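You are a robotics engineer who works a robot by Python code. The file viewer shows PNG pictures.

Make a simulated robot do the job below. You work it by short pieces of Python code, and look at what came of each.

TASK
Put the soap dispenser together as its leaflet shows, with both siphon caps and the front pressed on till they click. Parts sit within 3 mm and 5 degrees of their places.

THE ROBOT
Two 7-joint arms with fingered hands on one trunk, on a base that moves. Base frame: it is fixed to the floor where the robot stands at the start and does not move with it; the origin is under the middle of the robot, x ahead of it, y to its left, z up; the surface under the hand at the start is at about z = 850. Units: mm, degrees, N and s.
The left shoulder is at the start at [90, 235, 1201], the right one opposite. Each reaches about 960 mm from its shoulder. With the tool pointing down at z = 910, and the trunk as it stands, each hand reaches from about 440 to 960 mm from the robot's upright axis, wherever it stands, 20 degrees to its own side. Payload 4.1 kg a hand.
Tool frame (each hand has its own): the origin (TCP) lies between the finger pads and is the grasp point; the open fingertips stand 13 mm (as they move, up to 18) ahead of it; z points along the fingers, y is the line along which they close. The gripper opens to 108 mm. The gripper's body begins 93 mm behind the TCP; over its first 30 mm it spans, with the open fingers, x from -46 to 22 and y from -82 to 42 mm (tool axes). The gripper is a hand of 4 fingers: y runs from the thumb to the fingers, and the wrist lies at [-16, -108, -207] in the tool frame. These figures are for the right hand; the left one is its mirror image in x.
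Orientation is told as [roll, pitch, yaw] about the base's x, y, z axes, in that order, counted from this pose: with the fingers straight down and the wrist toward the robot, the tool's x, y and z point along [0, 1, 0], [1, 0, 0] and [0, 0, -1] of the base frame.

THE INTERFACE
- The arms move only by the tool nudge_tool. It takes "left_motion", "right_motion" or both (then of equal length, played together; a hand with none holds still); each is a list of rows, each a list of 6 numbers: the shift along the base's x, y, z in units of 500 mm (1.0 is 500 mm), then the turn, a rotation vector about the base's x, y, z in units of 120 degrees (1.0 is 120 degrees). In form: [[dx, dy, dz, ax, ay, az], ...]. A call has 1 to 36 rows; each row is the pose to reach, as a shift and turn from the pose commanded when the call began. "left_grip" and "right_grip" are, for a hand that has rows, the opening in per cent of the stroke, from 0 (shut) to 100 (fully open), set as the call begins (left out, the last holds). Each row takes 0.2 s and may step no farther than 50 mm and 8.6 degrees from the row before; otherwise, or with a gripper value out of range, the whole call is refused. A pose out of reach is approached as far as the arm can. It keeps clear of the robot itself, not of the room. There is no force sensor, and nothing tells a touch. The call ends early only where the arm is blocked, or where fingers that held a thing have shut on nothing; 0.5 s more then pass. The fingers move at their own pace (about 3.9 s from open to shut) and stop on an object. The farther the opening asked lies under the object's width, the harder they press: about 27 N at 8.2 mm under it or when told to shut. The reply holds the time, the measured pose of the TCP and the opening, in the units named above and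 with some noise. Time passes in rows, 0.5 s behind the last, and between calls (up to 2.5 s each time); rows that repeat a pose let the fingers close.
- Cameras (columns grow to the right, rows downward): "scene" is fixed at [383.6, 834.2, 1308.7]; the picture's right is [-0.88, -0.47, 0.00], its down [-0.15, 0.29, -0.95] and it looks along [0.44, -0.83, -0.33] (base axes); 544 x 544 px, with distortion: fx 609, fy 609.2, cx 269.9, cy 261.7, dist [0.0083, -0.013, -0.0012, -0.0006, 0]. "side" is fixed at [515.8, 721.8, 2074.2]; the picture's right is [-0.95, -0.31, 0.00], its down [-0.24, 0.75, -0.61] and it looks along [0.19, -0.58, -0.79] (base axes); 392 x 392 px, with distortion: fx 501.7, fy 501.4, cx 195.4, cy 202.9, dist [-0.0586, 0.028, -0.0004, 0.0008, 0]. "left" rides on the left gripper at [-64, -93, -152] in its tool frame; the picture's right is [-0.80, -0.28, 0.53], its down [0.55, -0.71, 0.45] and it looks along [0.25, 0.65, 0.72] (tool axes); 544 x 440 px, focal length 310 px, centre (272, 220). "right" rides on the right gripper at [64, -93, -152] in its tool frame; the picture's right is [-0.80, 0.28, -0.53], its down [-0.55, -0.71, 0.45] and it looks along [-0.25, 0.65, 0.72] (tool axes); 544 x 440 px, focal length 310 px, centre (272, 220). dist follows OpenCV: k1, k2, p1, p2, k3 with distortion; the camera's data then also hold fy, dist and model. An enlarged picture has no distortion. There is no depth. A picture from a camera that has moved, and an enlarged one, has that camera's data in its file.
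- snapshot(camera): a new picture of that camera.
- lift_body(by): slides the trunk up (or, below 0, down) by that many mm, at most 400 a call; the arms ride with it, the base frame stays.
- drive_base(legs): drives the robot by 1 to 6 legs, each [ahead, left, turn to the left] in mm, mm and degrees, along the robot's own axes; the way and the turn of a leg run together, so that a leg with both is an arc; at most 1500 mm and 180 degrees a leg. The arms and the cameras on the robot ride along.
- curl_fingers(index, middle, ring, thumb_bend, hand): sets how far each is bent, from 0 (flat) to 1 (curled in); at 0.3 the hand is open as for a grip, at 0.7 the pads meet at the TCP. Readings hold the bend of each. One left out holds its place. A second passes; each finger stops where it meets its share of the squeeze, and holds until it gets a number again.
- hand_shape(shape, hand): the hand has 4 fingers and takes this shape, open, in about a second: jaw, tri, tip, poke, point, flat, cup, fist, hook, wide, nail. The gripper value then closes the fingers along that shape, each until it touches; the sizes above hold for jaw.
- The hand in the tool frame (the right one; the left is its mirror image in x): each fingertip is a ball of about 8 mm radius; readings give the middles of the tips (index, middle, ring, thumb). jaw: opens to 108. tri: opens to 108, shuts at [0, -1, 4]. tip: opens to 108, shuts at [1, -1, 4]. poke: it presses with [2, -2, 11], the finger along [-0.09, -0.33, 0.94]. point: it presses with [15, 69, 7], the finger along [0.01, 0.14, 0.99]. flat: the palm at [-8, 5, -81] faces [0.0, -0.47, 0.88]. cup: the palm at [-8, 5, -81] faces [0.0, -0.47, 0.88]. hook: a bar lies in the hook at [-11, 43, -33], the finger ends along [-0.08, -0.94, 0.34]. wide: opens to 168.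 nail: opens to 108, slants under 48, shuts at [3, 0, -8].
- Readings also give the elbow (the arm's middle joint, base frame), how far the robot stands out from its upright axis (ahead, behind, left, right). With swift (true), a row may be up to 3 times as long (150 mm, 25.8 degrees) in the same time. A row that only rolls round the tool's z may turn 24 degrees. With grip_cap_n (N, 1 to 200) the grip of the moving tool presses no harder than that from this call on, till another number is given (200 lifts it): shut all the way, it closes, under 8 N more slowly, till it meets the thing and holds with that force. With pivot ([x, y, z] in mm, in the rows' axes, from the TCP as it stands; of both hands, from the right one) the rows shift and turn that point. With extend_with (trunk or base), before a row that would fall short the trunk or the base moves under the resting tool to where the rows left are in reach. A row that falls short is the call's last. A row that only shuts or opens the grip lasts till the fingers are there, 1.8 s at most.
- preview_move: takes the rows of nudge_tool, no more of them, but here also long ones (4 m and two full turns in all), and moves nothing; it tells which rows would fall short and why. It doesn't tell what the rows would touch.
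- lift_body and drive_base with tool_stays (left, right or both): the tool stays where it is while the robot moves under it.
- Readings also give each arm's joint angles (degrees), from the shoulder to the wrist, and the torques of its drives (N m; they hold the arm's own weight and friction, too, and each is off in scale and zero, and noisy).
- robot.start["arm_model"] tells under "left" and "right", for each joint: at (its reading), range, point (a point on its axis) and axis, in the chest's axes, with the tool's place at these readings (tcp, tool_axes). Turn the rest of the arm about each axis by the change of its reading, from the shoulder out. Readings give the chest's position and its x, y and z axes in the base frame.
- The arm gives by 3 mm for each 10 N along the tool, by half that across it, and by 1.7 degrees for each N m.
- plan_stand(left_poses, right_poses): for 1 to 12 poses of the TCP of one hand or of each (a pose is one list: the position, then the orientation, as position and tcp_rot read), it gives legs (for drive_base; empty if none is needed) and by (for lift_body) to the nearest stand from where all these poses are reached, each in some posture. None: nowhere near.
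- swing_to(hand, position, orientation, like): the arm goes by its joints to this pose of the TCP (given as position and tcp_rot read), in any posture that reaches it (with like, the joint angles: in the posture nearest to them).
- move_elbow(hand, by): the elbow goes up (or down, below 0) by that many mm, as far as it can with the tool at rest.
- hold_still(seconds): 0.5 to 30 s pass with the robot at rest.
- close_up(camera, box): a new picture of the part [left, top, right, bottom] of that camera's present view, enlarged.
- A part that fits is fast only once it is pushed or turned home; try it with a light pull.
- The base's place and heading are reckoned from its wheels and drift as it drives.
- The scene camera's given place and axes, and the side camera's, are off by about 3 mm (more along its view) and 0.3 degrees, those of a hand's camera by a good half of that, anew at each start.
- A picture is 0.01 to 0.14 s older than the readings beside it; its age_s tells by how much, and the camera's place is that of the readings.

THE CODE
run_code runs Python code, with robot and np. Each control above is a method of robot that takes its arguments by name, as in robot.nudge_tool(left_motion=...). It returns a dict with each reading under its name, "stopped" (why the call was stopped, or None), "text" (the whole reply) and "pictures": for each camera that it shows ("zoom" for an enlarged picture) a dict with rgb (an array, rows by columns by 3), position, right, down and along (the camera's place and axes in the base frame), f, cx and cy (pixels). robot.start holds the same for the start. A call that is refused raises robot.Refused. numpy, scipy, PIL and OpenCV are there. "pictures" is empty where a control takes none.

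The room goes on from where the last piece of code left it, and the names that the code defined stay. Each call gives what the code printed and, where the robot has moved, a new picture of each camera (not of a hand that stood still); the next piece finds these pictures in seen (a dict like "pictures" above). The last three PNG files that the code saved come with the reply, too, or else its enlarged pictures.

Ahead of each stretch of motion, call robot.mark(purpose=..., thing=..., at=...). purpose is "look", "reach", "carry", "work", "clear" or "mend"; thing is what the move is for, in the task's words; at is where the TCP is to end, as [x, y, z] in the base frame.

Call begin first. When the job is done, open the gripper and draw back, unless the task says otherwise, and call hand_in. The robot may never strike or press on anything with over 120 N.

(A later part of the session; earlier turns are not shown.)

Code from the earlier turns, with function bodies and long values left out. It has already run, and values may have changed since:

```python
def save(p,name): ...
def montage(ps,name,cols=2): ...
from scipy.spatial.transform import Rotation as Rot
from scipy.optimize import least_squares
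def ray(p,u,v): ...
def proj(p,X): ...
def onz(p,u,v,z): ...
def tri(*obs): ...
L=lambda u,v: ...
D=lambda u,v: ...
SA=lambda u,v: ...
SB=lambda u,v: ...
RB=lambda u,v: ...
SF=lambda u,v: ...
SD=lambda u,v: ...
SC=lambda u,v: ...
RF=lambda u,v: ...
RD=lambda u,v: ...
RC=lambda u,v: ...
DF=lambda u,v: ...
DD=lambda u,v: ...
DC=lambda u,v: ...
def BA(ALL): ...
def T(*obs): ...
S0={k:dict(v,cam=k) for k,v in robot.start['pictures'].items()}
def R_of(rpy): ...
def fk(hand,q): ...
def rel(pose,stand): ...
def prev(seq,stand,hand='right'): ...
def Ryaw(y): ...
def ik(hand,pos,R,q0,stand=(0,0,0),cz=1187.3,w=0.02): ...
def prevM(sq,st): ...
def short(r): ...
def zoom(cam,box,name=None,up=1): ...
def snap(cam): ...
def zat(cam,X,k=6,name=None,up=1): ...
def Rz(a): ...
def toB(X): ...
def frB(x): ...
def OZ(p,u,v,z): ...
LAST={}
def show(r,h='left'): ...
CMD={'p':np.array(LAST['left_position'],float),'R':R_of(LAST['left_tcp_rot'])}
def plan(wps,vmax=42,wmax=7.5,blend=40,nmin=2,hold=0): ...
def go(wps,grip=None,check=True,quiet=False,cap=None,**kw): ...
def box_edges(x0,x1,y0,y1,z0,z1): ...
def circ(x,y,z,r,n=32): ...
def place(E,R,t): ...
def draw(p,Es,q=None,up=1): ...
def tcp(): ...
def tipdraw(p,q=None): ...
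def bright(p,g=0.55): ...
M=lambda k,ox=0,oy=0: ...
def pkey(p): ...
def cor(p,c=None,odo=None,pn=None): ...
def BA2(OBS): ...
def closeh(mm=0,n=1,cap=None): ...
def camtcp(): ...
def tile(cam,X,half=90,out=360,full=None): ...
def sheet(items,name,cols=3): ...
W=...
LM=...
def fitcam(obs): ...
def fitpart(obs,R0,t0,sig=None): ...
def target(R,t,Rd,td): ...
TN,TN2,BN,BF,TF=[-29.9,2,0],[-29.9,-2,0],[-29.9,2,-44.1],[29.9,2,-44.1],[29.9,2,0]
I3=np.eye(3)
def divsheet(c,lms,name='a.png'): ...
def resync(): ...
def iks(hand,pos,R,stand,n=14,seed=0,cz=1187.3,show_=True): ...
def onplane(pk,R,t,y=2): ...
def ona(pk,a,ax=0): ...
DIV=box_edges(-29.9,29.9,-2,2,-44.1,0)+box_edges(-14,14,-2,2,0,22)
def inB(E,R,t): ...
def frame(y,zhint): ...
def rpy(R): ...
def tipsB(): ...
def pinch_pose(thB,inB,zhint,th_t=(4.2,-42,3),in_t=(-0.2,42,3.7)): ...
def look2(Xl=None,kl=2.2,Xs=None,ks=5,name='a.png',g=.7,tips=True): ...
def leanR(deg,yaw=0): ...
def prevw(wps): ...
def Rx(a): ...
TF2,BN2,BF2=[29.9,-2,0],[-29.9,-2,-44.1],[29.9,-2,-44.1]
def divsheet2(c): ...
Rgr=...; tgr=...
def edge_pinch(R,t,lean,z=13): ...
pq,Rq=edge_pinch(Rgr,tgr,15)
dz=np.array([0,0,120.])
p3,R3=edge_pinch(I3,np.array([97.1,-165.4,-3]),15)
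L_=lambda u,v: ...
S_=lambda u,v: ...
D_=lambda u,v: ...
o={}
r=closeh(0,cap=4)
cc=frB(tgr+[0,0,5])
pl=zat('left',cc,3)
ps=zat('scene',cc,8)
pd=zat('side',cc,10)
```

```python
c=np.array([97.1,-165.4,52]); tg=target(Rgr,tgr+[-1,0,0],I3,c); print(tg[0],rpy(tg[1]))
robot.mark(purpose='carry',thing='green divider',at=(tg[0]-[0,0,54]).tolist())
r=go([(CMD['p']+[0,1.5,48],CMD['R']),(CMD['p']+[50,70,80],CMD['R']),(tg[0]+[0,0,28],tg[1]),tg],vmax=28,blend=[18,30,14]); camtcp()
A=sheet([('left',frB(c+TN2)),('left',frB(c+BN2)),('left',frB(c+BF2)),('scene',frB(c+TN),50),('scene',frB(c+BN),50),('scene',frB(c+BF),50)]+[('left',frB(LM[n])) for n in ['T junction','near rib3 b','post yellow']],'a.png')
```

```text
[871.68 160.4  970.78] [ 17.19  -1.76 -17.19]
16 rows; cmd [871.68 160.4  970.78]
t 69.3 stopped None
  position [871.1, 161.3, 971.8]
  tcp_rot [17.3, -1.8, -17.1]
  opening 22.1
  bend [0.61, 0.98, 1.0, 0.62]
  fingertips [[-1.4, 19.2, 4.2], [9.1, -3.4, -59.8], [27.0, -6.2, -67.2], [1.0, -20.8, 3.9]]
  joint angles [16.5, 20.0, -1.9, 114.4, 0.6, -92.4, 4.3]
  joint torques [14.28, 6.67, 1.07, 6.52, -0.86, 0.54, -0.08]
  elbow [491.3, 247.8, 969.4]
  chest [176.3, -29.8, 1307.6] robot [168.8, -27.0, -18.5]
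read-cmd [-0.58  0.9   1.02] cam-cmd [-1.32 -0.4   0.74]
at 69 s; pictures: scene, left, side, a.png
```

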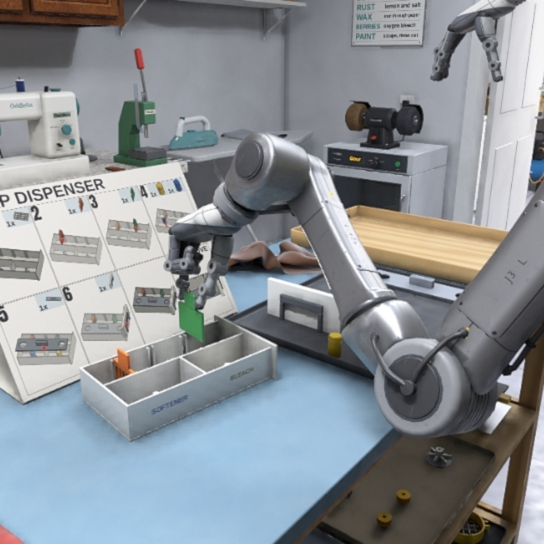

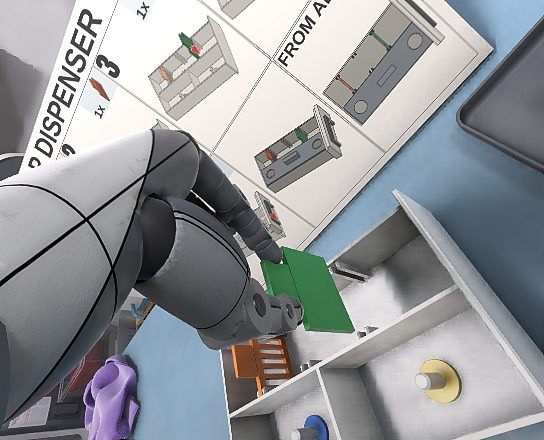

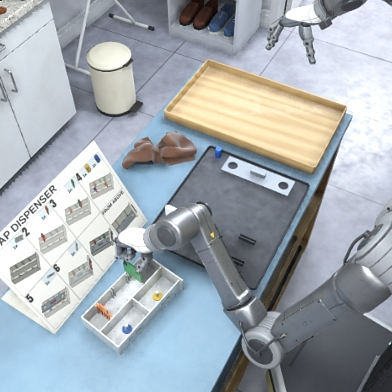

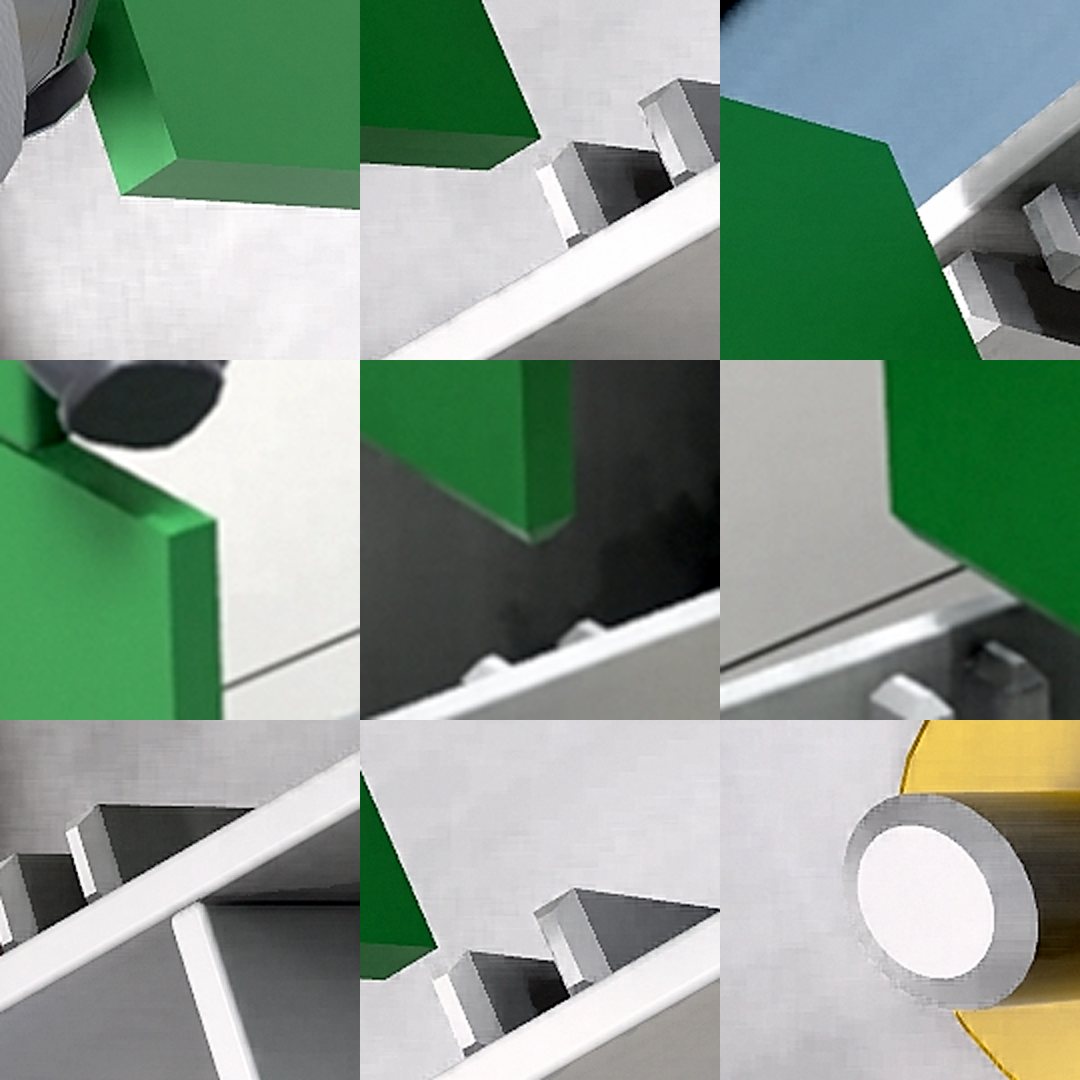

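```python
fitcam([('T junction',A(188,911)),('post yellow',A(926,902))])
for k,o in {'far b':[A(1036,232),A(1002,652)],'far a in':[A(975,320),A(915,688)],'near a':[A(542,168),A(485,655)],'near b':[A(645,101),A(585,620)]}.items():
    X,e=T(*o); print(k,toB(X),e)
print(ona(A(500,290),.3,2),ona(A(560,316),.3,2))
R,t=fitpart([(TN2,A(177,158)),(TN,A(121,194)),(BN2,A(541,137)),(BN,A(490,170)),(BF2,A(888,145)),(TN,A(168,537)),(TN2,A(217,520)),(BN,A(526,532)),(BN2,A(575,515)),(BF,A(891,513))],I3,c)
bb=[R@e+t for e in ([-29.9,0,-46],[29.9,0,-46])]; print(bb)
```

```text
cam fix [-0.3   0.64  1.82  0.03  0.02  0.06] res px [ 3. -4. -2.  4.]
far b [ 123.6  -169.12   -1.49] [0.1, 0.1]
far a in [ 122.1  -161.37   -1.89] [0.7, 0.7]
near a [  71.34 -161.33   -1.59] [0.1, 0.1]
near b [  71.42 -169.59   -1.59] [0.4, 0.4]
[  66.21 -156.7     0.3 ] [  63.42 -159.74    0.3 ]
part t [  98.43 -165.14   52.52] rotvec [-0.81 -1.13  0.05] res px [ 3.  0.  4.  2.  4.  4.  1.  3.  1. -4. -3. -1. -4. -1. -1. -4. -3. -5. -4.  0.] sd [0.09 0.14 0.09 0.19 0.12 0.19]
[array([  69.44, -165.82,    5.95]), array([ 129.23, -165.76,    7.13])]
at 69 s; pictures: none, as the robot has not moved
```

```python
c=np.array([96.7,-165.3,34]); t1=target(R,t,I3,c+[0,0,14.5]); t2=target(R,t,I3,c)
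r=go([t1,t2],vmax=3.5,blend=1); camtcp()
cc=frB(c-[0,0,18]); pl=zat('left',cc,2.5); ps=zat('scene',cc,7)
montage([draw(p,[inB(DIV,I3,c)]) for p in (pl,ps)],'a.png')
```

```text
8 rows; cmd [870.25 160.48 952.22]
t 71.4 stopped None
  position [869.5, 160.4, 952.4]
  tcp_rot [18.3, -0.9, -16.9]
  opening 22.9
  bend [0.61, 0.98, 1.0, 0.62]
  fingertips [[-1.4, 19.2, 4.2], [9.1, -3.4, -59.8], [27.0, -6.2, -67.2], [0.9, -21.4, 3.8]]
  joint angles [15.4, 19.5, -3.1, 112.5, -0.8, -90.5, 4.5]
  joint torques [13.34, 6.76, 1.12, 7.12, -0.9, 0.53, -0.09]
  elbow [480.9, 247.6, 969.7]
  chest [176.3, -29.8, 1307.6] robot [168.8, -27.0, -18.5]
read-cmd [-0.75 -0.08  0.18] cam-cmd [-0.8  -1.18  0.28]
at 71 s; pictures: scene, left, side, a.png
```

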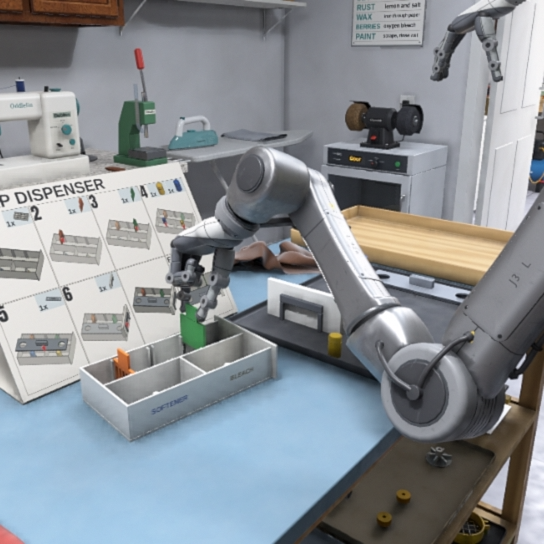

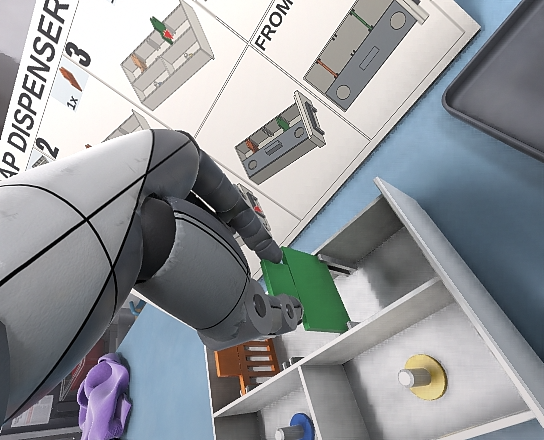

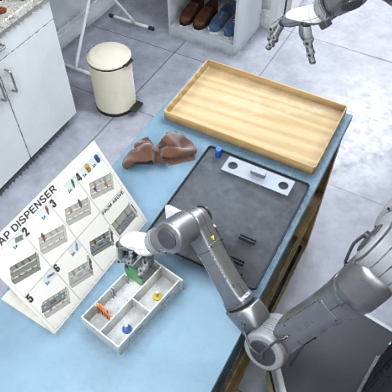

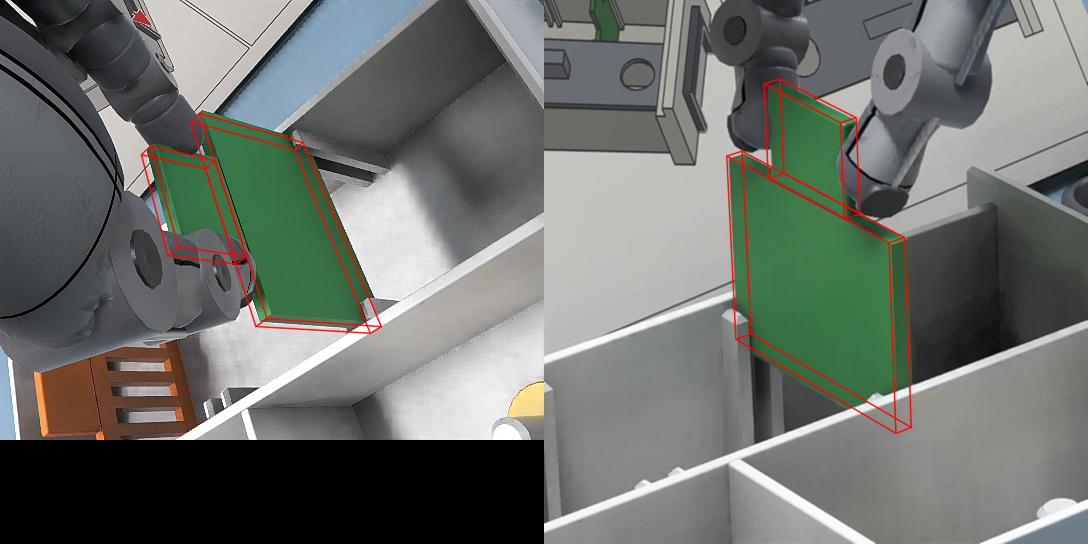

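```python
r=go([(CMD['p']+[0,0.2,-36.3],CMD['R'])],vmax=8,quiet=True); camtcp()
robot.mark(purpose='clear',thing='green divider',at=(CMD['p']+[0,0,45]).tolist())
r=go([(CMD['p']+[0,0,1],CMD['R'])],grip=36,nmin=2,quiet=True); print(LAST['left_opening'])
ps=zat('scene',frB([97,-165,8]),8); ps0=draw(ps,[inB(DIV,I3,np.array([96.7,-165.3,-3]))])
YT=W['yellow top'].copy(); BT=W['blue top'].copy(); print(YT,BT)
assert LAST['left_opening']>30
robot.mark(purpose='reach',thing='yellow siphon cap',at=(YT-[0,0,4]).tolist())
r=go([(CMD['p']+[0,0,60],CMD['R']),(YT+[0,0,70],-100)],blend=30,quiet=True)
r=robot.hand_shape(shape='tri',hand='left')
r=go([(YT+[0,0,22],-100)],grip=38,vmax=7); camtcp()
CAP=circ(0,0,0,8.7)+circ(0,0,-2,10.6)+circ(0,0,-36,10.6)
pl=zat('left',YT,3); ps=zat('scene',YT+[0,0,10],8); pd=zat('side',YT+[0,0,10],8)
montage([draw(dict(p,**tipdraw(bright(p,.8))),[place(CAP,I3,YT)]) for p in (pl,ps,pd)]+[ps0],'a.png')
```

```text
read-cmd [-1.15 -0.08  0.08] cam-cmd [-1.6  -1.28  0.48]
35.2
[697.74  22.05 888.63] [ 798.38 -373.03  889.03]
10 rows; cmd [697.74  22.05 910.63]
t 81.5 stopped None
  position [697.0, 21.7, 910.7]
  tcp_rot [0.2, 0.0, -99.8]
  opening 36.4
  bend [0.56, 0.56, 0.95, 0.57]
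  fingertips [[-9.1, 26.1, 4.0], [10.3, 26.9, 4.1], [26.7, -7.7, -59.6], [2.9, -27.8, 3.0]]
  joint angles [11.9, 34.3, -13.7, 123.2, 67.5, -91.0, -38.2]
  joint torques [11.63, 6.9, 3.34, 6.0, -0.01, 0.39, -0.14]
  elbow [485.2, 338.3, 1001.5]
  chest [176.0, -29.5, 1308.0] robot [168.8, -27.0, -18.5]
read-cmd [-0.74 -0.35  0.07] cam-cmd [-0.11 -0.35 -0.1 ]
at 82 s; pictures: scene, left, side, a.png
```

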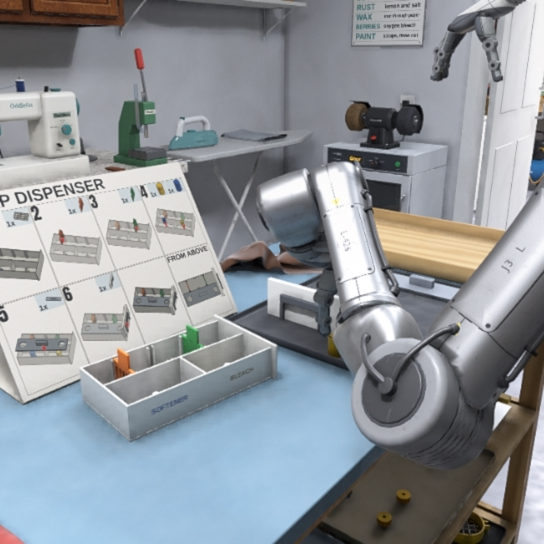

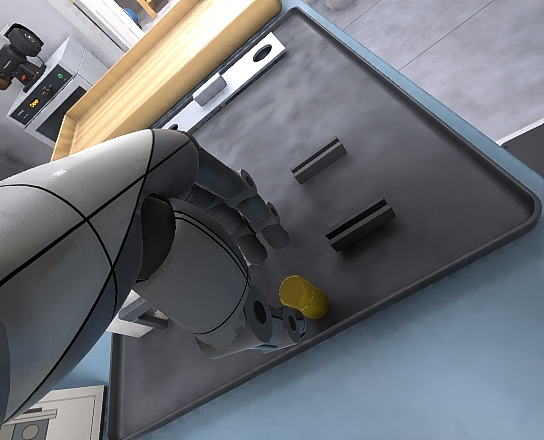

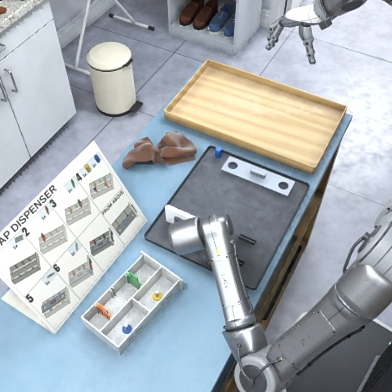

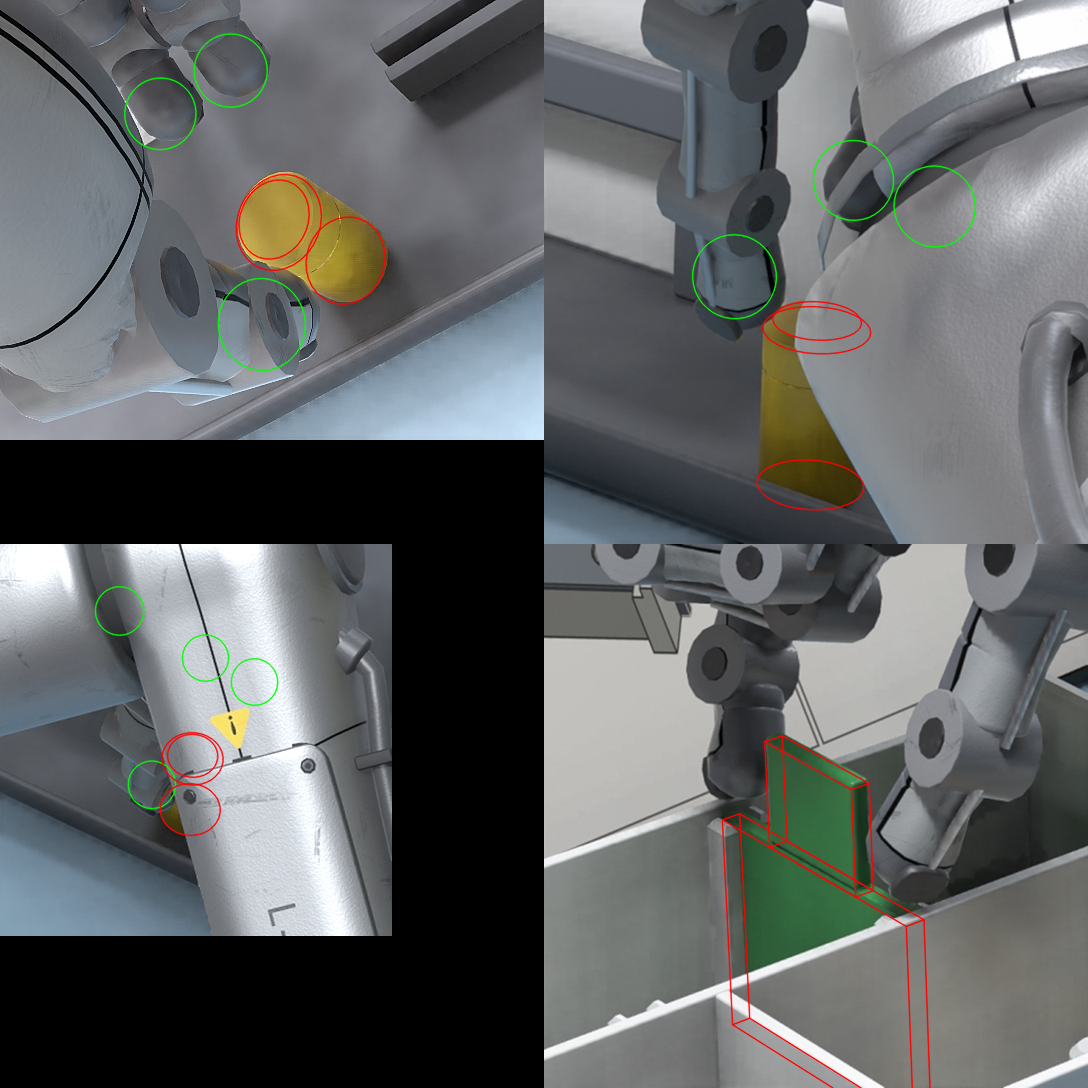

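```python
r=go([(YT+[0.2,1.3,-5.5],-100)],grip=30,vmax=12,quiet=True); camtcp()
r=closeh(0,cap=5)
pl=zat('left',YT,3); ps=zat('scene',YT+[0,0,0],8)
montage([draw(bright(p,.8),[place(CAP,I3,YT)]) for p in (pl,ps)],'a.png')
```

```text
read-cmd [-0.94 -0.25 -1.63] cam-cmd [-0.31 -0.45 -0.6 ]
t 84.7 stopped None
  position [696.7, 23.1, 881.8]
  tcp_rot [0.2, 0.0, -99.8]
  opening 15.3
  bend [0.66, 0.65, 0.98, 0.64]
  fingertips [[-9.1, 13.9, 4.0], [10.4, 15.4, 4.3], [26.6, -7.3, -65.3], [0.6, -16.3, 3.5]]
  joint angles [10.2, 33.0, -14.6, 120.5, 65.3, -89.1, -41.7]
  joint torques [11.17, 7.04, 3.4, 6.4, 0.01, 0.38, -0.1]
  elbow [473.4, 335.7, 994.7]
  chest [176.0, -29.5, 1308.0] robot [168.8, -27.0, -18.5]
at 85 s; pictures: scene, left, side, a.png
```

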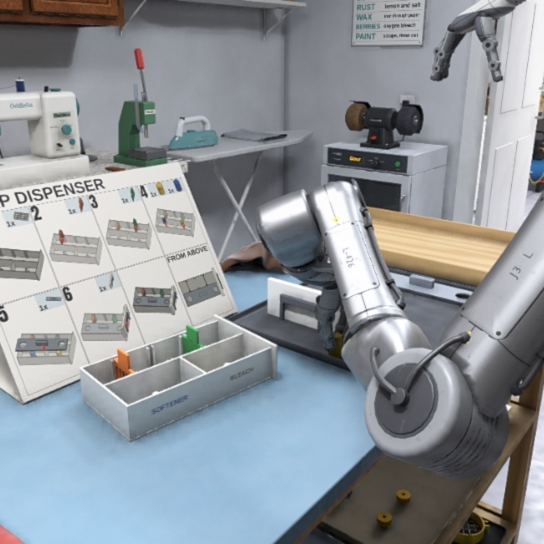

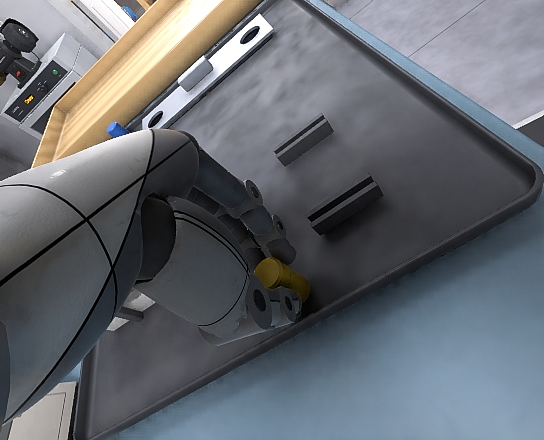

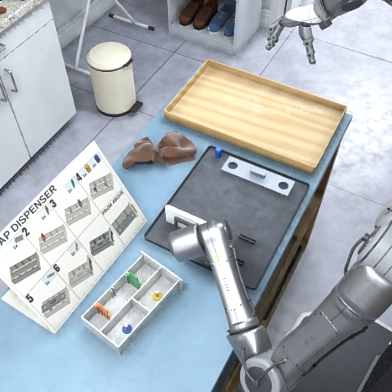

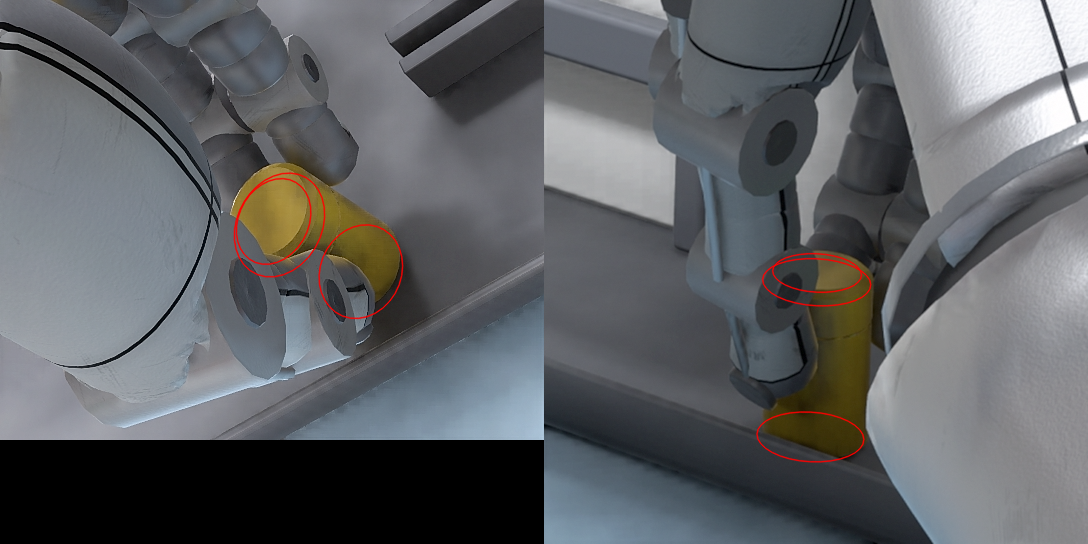

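```python
PY=LM['post yellow'].copy(); PB=LM['post blue'].copy()
c=PY+[0,0,36+10]; tcap=toB(YT)+[-0.3,-1.2,0]
tg=target(I3,tcap,Rz(-7),c); print(tg[0],rpy(tg[1]))
robot.mark(purpose='carry',thing='yellow siphon cap',at=(tg[0]-[0,0,36]).tolist())
r=go([(CMD['p']+[0,5,85],CMD['R']),([tg[0][0],tg[0][1],968],tg[1]),tg],vmax=30,blend=[40,22]); camtcp()
def capsheet(c,post,lms):
    return sheet([('left',frB(c+[0,0,-15]),215),('scene',frB(c+[0,0,-23]),125),('scene',frB(post+[0,0,6]),65)]+[('left',frB(LM[n])) for n in lms],'a.png')
A=capsheet(c,PY,['post yellow','cross near','flange near ridge'])
```

```text
[806.76 172.3  921.33] [   0.    0. -107.]
12 rows; cmd [806.76 172.3  921.33]
t 87.6 stopped None
  position [806.9, 171.9, 921.4]
  tcp_rot [-0.1, -0.1, -107.1]
  opening 15.0
  bend [0.66, 0.65, 1.0, 0.65]
  fingertips [[-9.1, 13.9, 4.0], [8.9, 15.3, 4.8], [26.5, -6.1, -69.8], [0.0, -14.9, 2.9]]
  joint angles [18.1, 47.9, -4.5, 98.7, 86.9, -95.5, -65.3]
  joint torques [14.49, 14.16, 5.08, 5.14, 0.26, 0.15, -0.06]
  elbow [531.6, 393.0, 1073.7]
  chest [176.6, -29.4, 1307.0] robot [168.8, -27.0, -18.5]
read-cmd [ 0.14 -0.4   0.07] cam-cmd [-0.07 -0.42 -0.28]
at 88 s; pictures: scene, left, side, a.png
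```

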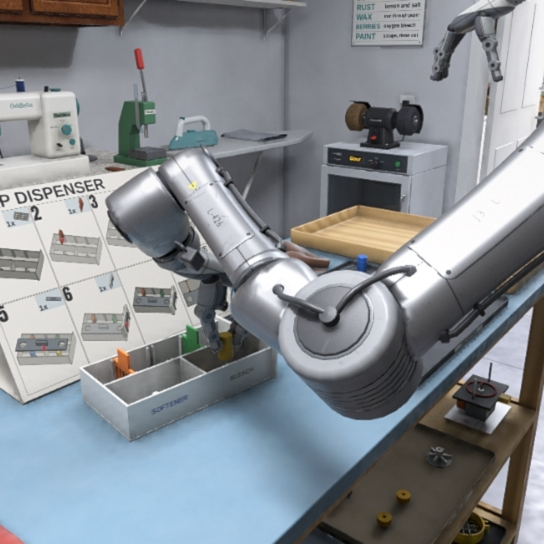

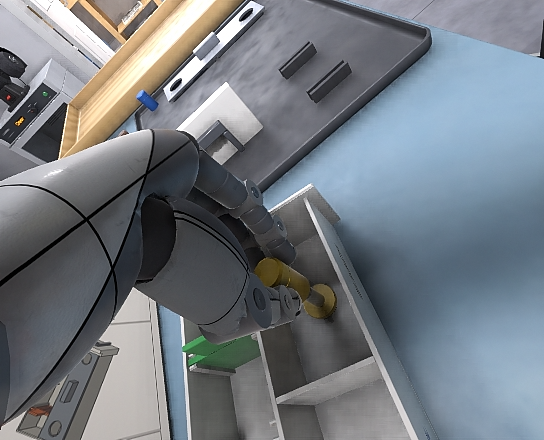

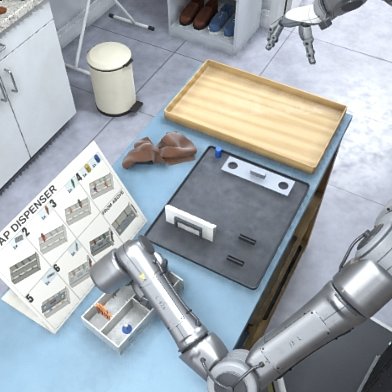

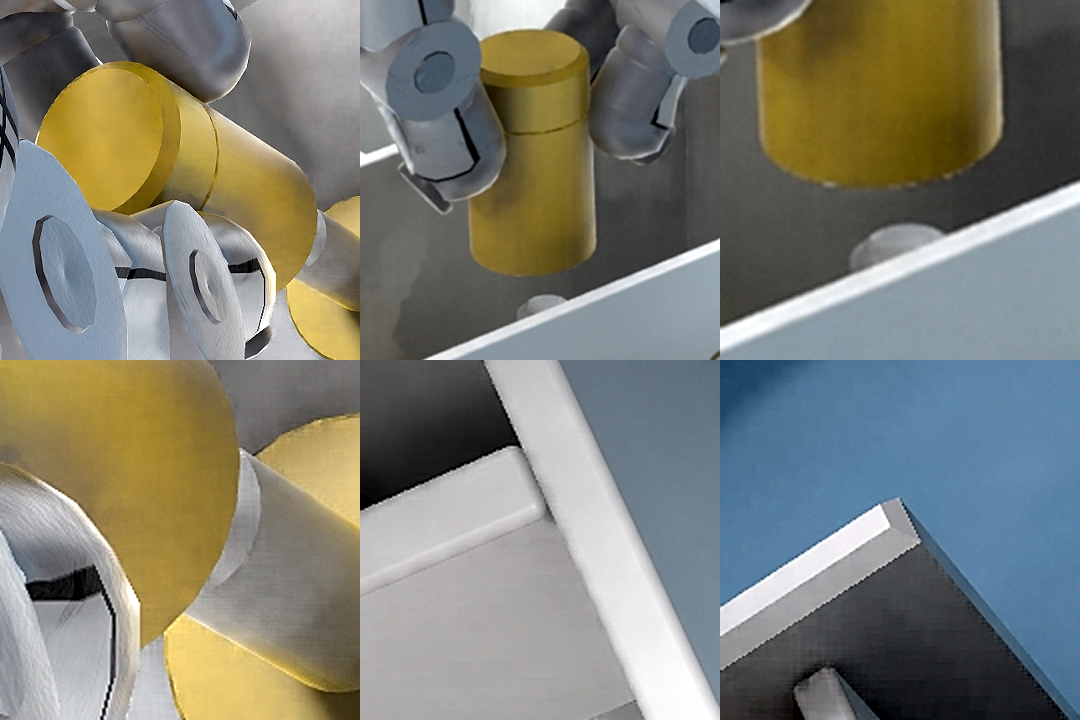

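```python
def fitcirc(obs,t0,sig=(50,50,50,20,20)):
    """obs: ((radius,z),pick); returns the pose of a round thing in the body frame"""
    a=np.linspace(0,2*np.pi,721)
    def pose(x): return Rot.from_rotvec(np.radians([x[3],x[4],0])).as_matrix(),t0+x[:3]
    cams={id(p):cor(p) for _,(p,u,v) in obs}
    def res(x):
        R,t=pose(x); r=[]
        for (rad,z),(p,u,v) in obs:
            Pp=proj(cams[id(p)],frB((R@np.c_[rad*np.cos(a),rad*np.sin(a),z+0*a].T).T+t))
            i=np.argmin(((Pp[:-1]-[u,v])**2).sum(1)); d=Pp[(i+1)%720]-Pp[i-1 if i else 719]; d/=np.linalg.norm(d)
            r.append(((u-Pp[i,0])*d[1]-(v-Pp[i,1])*d[0])/2)
        return np.r_[r,x/np.array(sig)]
    s=least_squares(res,np.zeros(5),diff_step=None,x_scale=1.0); R,t=pose(s.x)
    print('t',t,'tilt',s.x[3:],'res',(s.fun[:-5]*2).round(0),'sd',np.sqrt(np.diag(np.linalg.inv(s.jac.T@s.jac))))
    return R,t
TOP,CH,BOT=(8.8,0),(10.6,-1.8),(10.6,-36); PT,PC=(3.5,0),(5,-1.5)
fitcam([('cross near',A(533,480)),('flange near top in',A(920,541)),('near wall front outer',A(830,666))])
mk=lambda c,*pts:[(c,A(*p)) for p in pts]
R,t=fitcirc(mk(TOP,(163,140),(151,95),(135,195),(535,29),(535,78),(581,50))+mk(CH,(181,135),(120,61),(36,138),(590,62))+mk(BOT,(240,455),(222,560),(185,615),(215,375),(880,187),(760,130),(1003,115),(810,179),(960,172)),c)
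print('bottom',R@[0,0,-36]+t)
_,tp_=fitcirc(mk(PC,(259,505),(240,565),(248,457),(849,262))+mk(PT,(908,223),(940,231)),PY,sig=(5,5,.3,.01,.01))
```

```text
cam fix [ 0.08  1.92 -0.87  0.    0.07  0.14] res px [-2.  1.  2. -2.  0.  1.]
t [  35.36 -178.94   26.69] tilt [-0.34  1.07] res [-2.  3. -2. -1. -4. -5.  2. -0. -3. -3.  1. -4. -5.  5.  2.  2. -7.  3. -2.] sd [0.16 0.18 0.16 0.3  0.25]
bottom [  34.68 -179.15   -9.3 ]
t [  33.18 -180.35  -19.7 ] tilt [-0.  0.] res [ 2. -3.  1.  3.  2. -2.] sd [0.11 0.16 0.21 0.01 0.01]
at 88 s; pictures: none, as the robot has not moved
```

```python
PYm=np.array([33.2,-180.3,-19.7])
t1=target(R,t,I3,PYm+[0,0,36+3]); c=PYm+[0,0,36-12]; t2=target(R,t,I3,c)
r=go([t1,t2],vmax=4,blend=1.5); camtcp()
pl=zat('left',frB(c-[0,0,15]),3.5); ps=zat('scene',frB(c-[0,0,5]),10)
montage([draw(bright(p,.6),[inB(CAP,I3,c)]) for p in (pl,ps)],'a.png')
```

```text
8 rows; cmd [804.39 171.74 898.91]
t 89.7 stopped None
  position [804.3, 172.4, 898.4]
  tcp_rot [1.1, 0.2, -107.1]
  opening 13.6
  bend [0.65, 0.64, 1.0, 0.64]
  fingertips [[-10.0, 14.1, 4.0], [8.9, 14.8, 4.7], [26.5, -6.1, -69.8], [0.0, -14.9, 2.9]]
  joint angles [16.7, 46.8, -5.5, 98.1, 84.7, -93.3, -67.4]
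  joint torques [13.44, 13.63, 5.4, 5.15, 0.15, 0.03, -0.09]
  elbow [524.1, 391.9, 1067.5]
  chest [176.6, -29.5, 1307.0] robot [168.8, -27.0, -18.5]
read-cmd [-0.09  0.66 -0.51] cam-cmd [ 1.18 -0.94 -0.27]
at 90 s; pictures: scene, left, side, a.png
```

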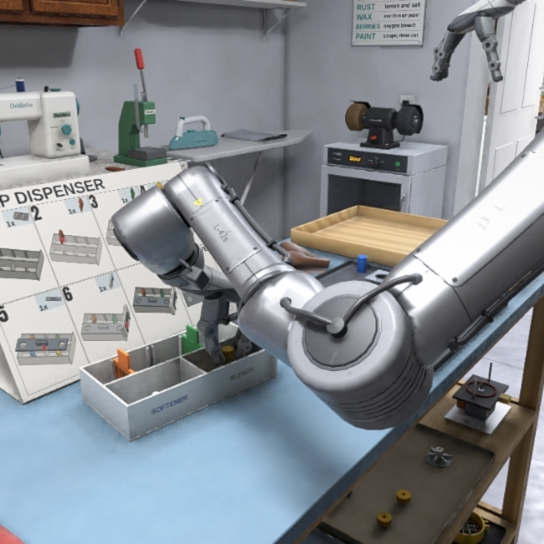

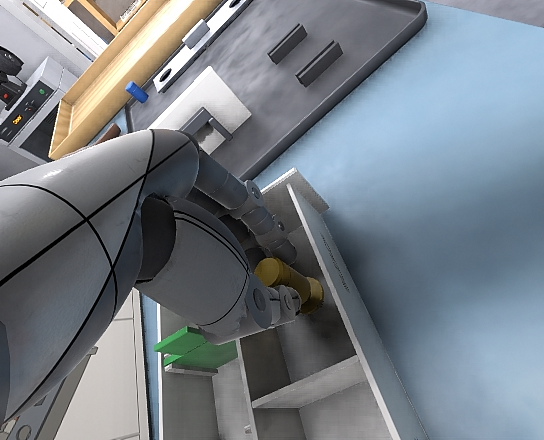

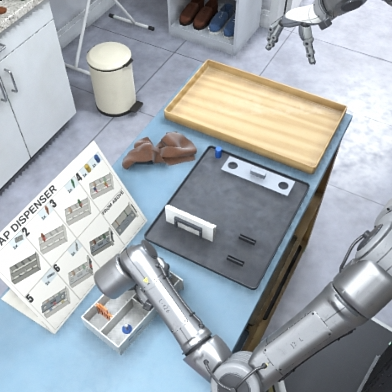

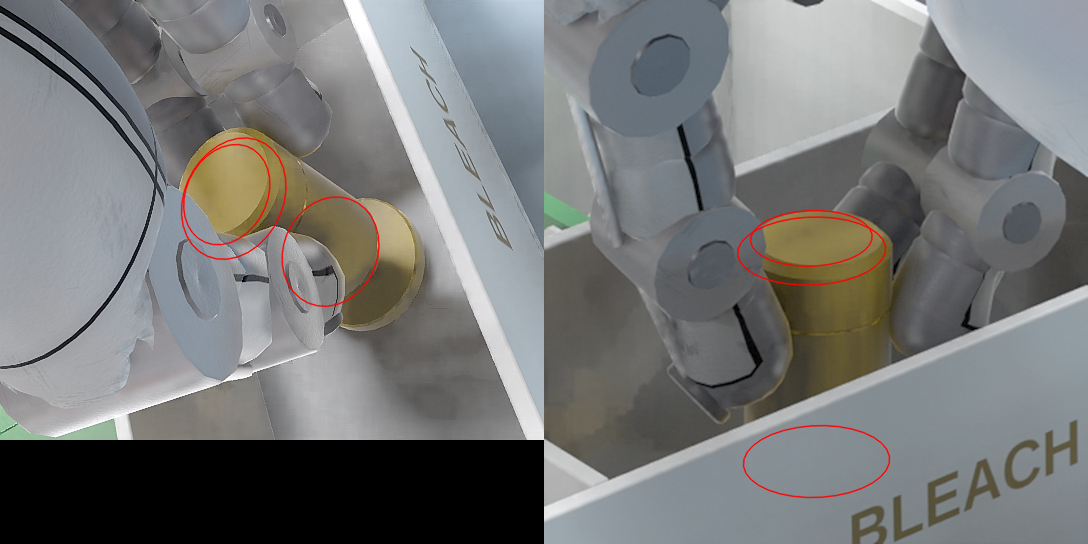

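```python
robot.mark(purpose='work',thing='yellow siphon cap',at=(CMD['p']+[0,0,-15]).tolist())
r=go([(CMD['p']+[0.3,0.6,-15],CMD['R'])],vmax=4); camtcp(); c=c-[0,0,15]
pl=zat('left',frB(c-[0,0,18]),4); ps=zat('scene',frB(c),12)
montage([draw(bright(p,.6),[inB(CAP,I3,c)]) for p in (pl,ps)]+[bright(pl,.6),bright(ps,.6)],'a.png')
```

```text
6 rows; cmd [804.69 172.34 883.91]
t 91.4 stopped None
  position [802.8, 172.9, 886.5]
  tcp_rot [1.0, 0.2, -107.2]
  opening 15.2
  bend [0.66, 0.65, 1.0, 0.64]
  fingertips [[-10.9, 13.0, 3.8], [10.1, 15.2, 4.0], [26.5, -6.1, -69.8], [0.0, -14.9, 2.9]]
  joint angles [16.3, 46.2, -6.2, 96.8, 83.9, -92.4, -68.9]
  joint torques [11.54, 12.46, 3.77, 3.86, -0.02, -0.23, -0.15]
  elbow [523.2, 389.8, 1062.0]
  chest [174.9, -29.0, 1306.4] robot [168.8, -27.0, -18.5]
read-cmd [-1.89  0.56  2.59] cam-cmd [-0.36 -0.02  0.82]
at 91 s; pictures: scene, left, side, a.png
```

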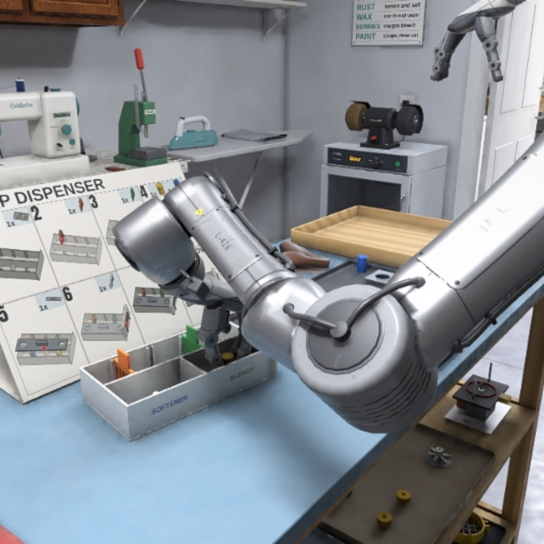

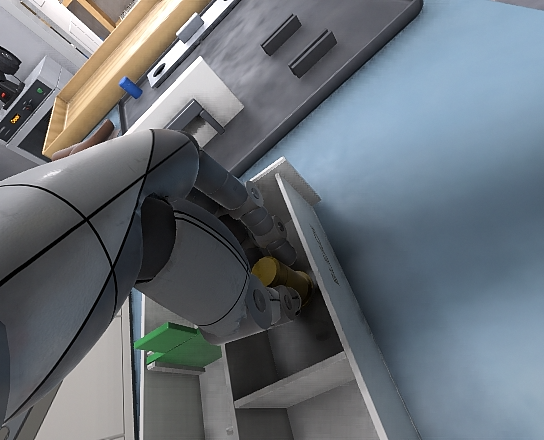

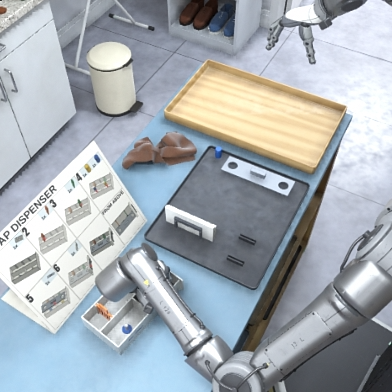

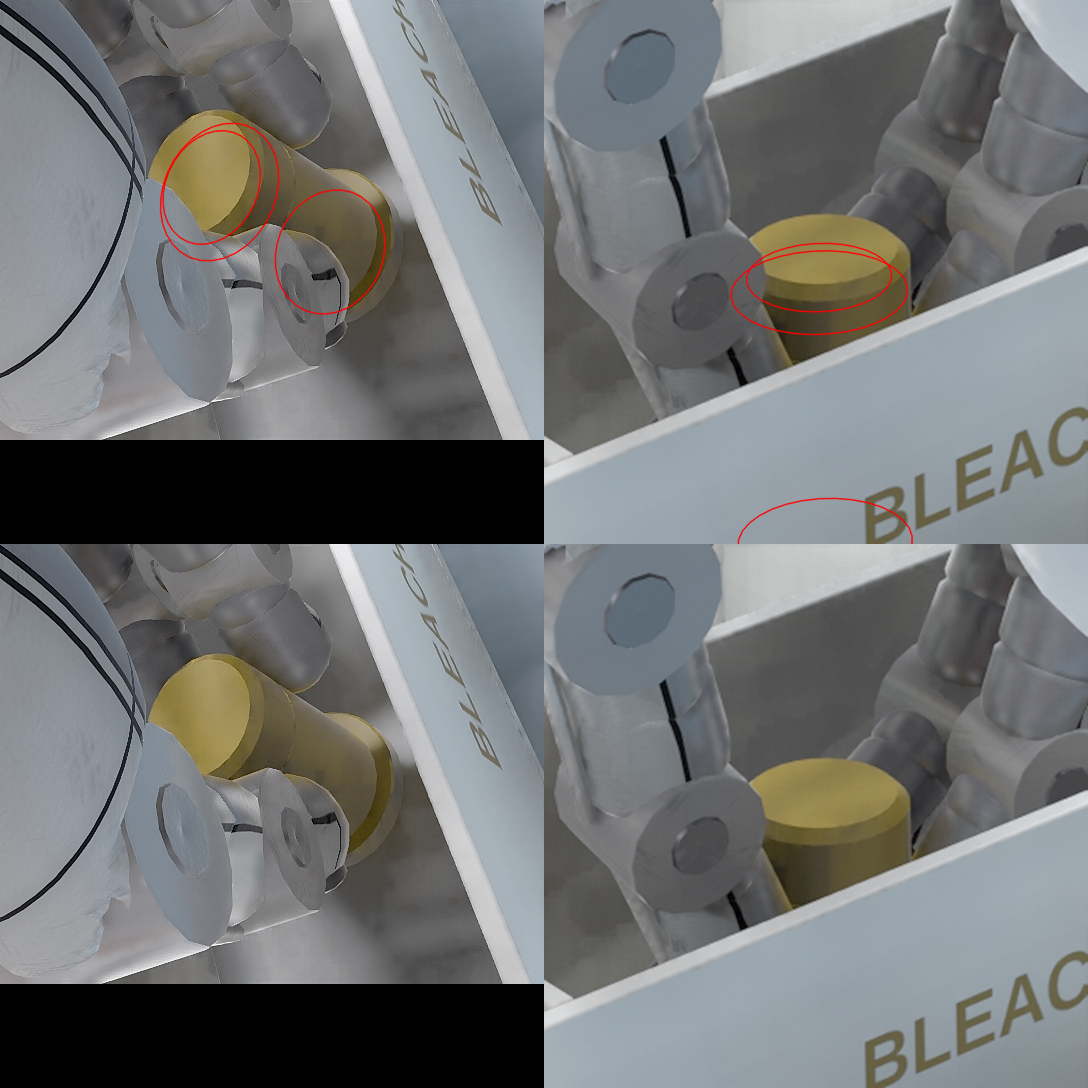

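```python
print('wood',T((S0['side'],166,112),(S0['scene'],291,230)),T((S0['side'],312,169),(S0['scene'],514,280)))
prevw([(CMD['p']+[0,0,80],-107),(BT+[0,0,80],-70),(BT+[0,0,-6],-70),(BT+[0,0,90],-70),(frB(PB+[0,0,100]),-107),(frB(PB),-107)])
robot.mark(purpose='clear',thing='yellow siphon cap',at=(CMD['p']+[0,0,60]).tolist())
r=go([(CMD['p']+[0,0,2],CMD['R'])],grip=28,nmin=2,quiet=True); print(LAST['left_opening'])
assert LAST['left_opening']>24
robot.mark(purpose='reach',thing='blue siphon cap',at=(BT-[0,0,5]).tolist())
r=go([(CMD['p']+[0,0,90],CMD['R']),(BT+[0,0,88],-70),(BT+[0,0,30],-70)],blend=[35,28]); camtcp()
pl=zat('left',BT,2.5); pr=zat('right',BT,5); pd=zat('side',BT+[0,0,10],8); ps=zat('scene',frB(c),12)
montage([draw(dict(p,**tipdraw(bright(p,.8))),[place(CAP,I3,BT),inB(CAP,I3,c+[0,0,4])]) for p in (pl,pr,pd,ps)],'a.png')
```

```text
wood (array([1024.5, -482.2,  889.9]), [2.4, 2.4]) (array([ 489.6, -386.8,  883.9]), [3.2, 3.2])
every row is in reach
20.0
Traceback (most recent call last):
  File "code67", line 6, in <module>
    assert LAST['left_opening']>24
           ^^^^^^^^^^^^^^^^^^^^^^^
AssertionError
at 92 s; pictures: scene, left, side
```

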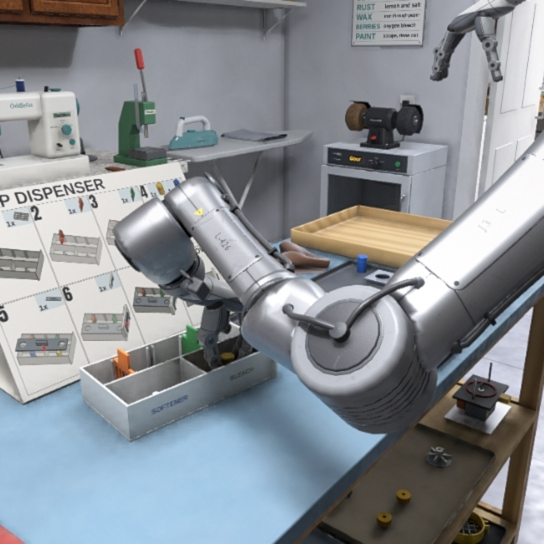

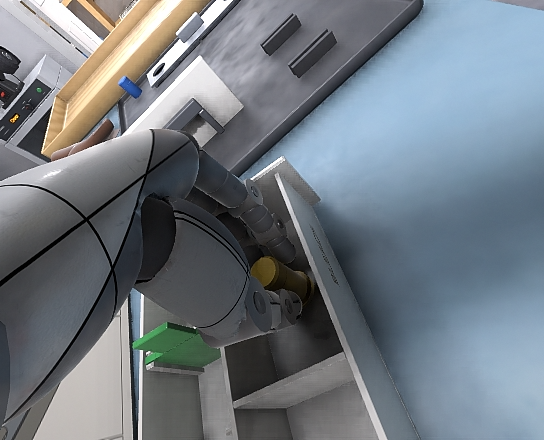

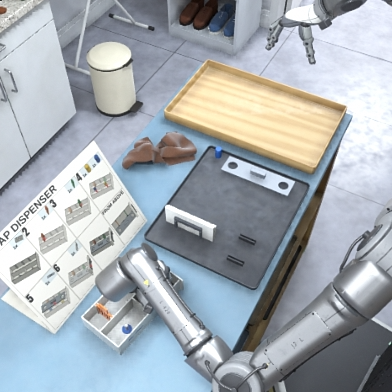

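```python
robot.mark(purpose='reach',thing='blue siphon cap',at=(BT-[0,0,5]).tolist())
r=go([(CMD['p']+[0,0,90],CMD['R']),(BT+[0,0,88],-70),(BT+[0,0,26],-70)],grip=33,blend=[35,28]); camtcp()
pl=zat('left',BT,2.5); pr=zat('right',BT,5); pd=zat('side',BT+[0,0,10],8); ps=zat('scene',frB(c),12)
montage([draw(dict(p,**tipdraw(bright(p,.8))),[place(CAP,I3,BT),inB(CAP,I3,c+[0,0,4])]) for p in (pl,pr,pd,ps)],'a.png')
```

```text
19 rows; cmd [ 798.38 -373.03  915.03]
t 97.2 stopped None
  position [797.1, -372.2, 915.1]
  tcp_rot [0.1, 0.1, -69.9]
  opening 32.1
  bend [0.57, 0.58, 0.95, 0.58]
  fingertips [[-10.2, 23.9, 3.9], [7.7, 23.7, 4.7], [27.1, -8.1, -59.9], [2.0, -24.8, 3.3]]
  joint angles [54.1, 6.5, -50.4, 71.0, 40.6, -61.0, 8.9]
  joint torques [21.94, 0.09, 4.52, 5.73, -0.78, 0.54, -0.09]
  elbow [618.3, 41.5, 1095.2]
  chest [176.4, -31.2, 1307.7] robot [168.8, -27.0, -18.5]
read-cmd [-1.28  0.83  0.07] cam-cmd [-0.52 -0.26 -0.98]
at 97 s; pictures: scene, left, side, a.png
```

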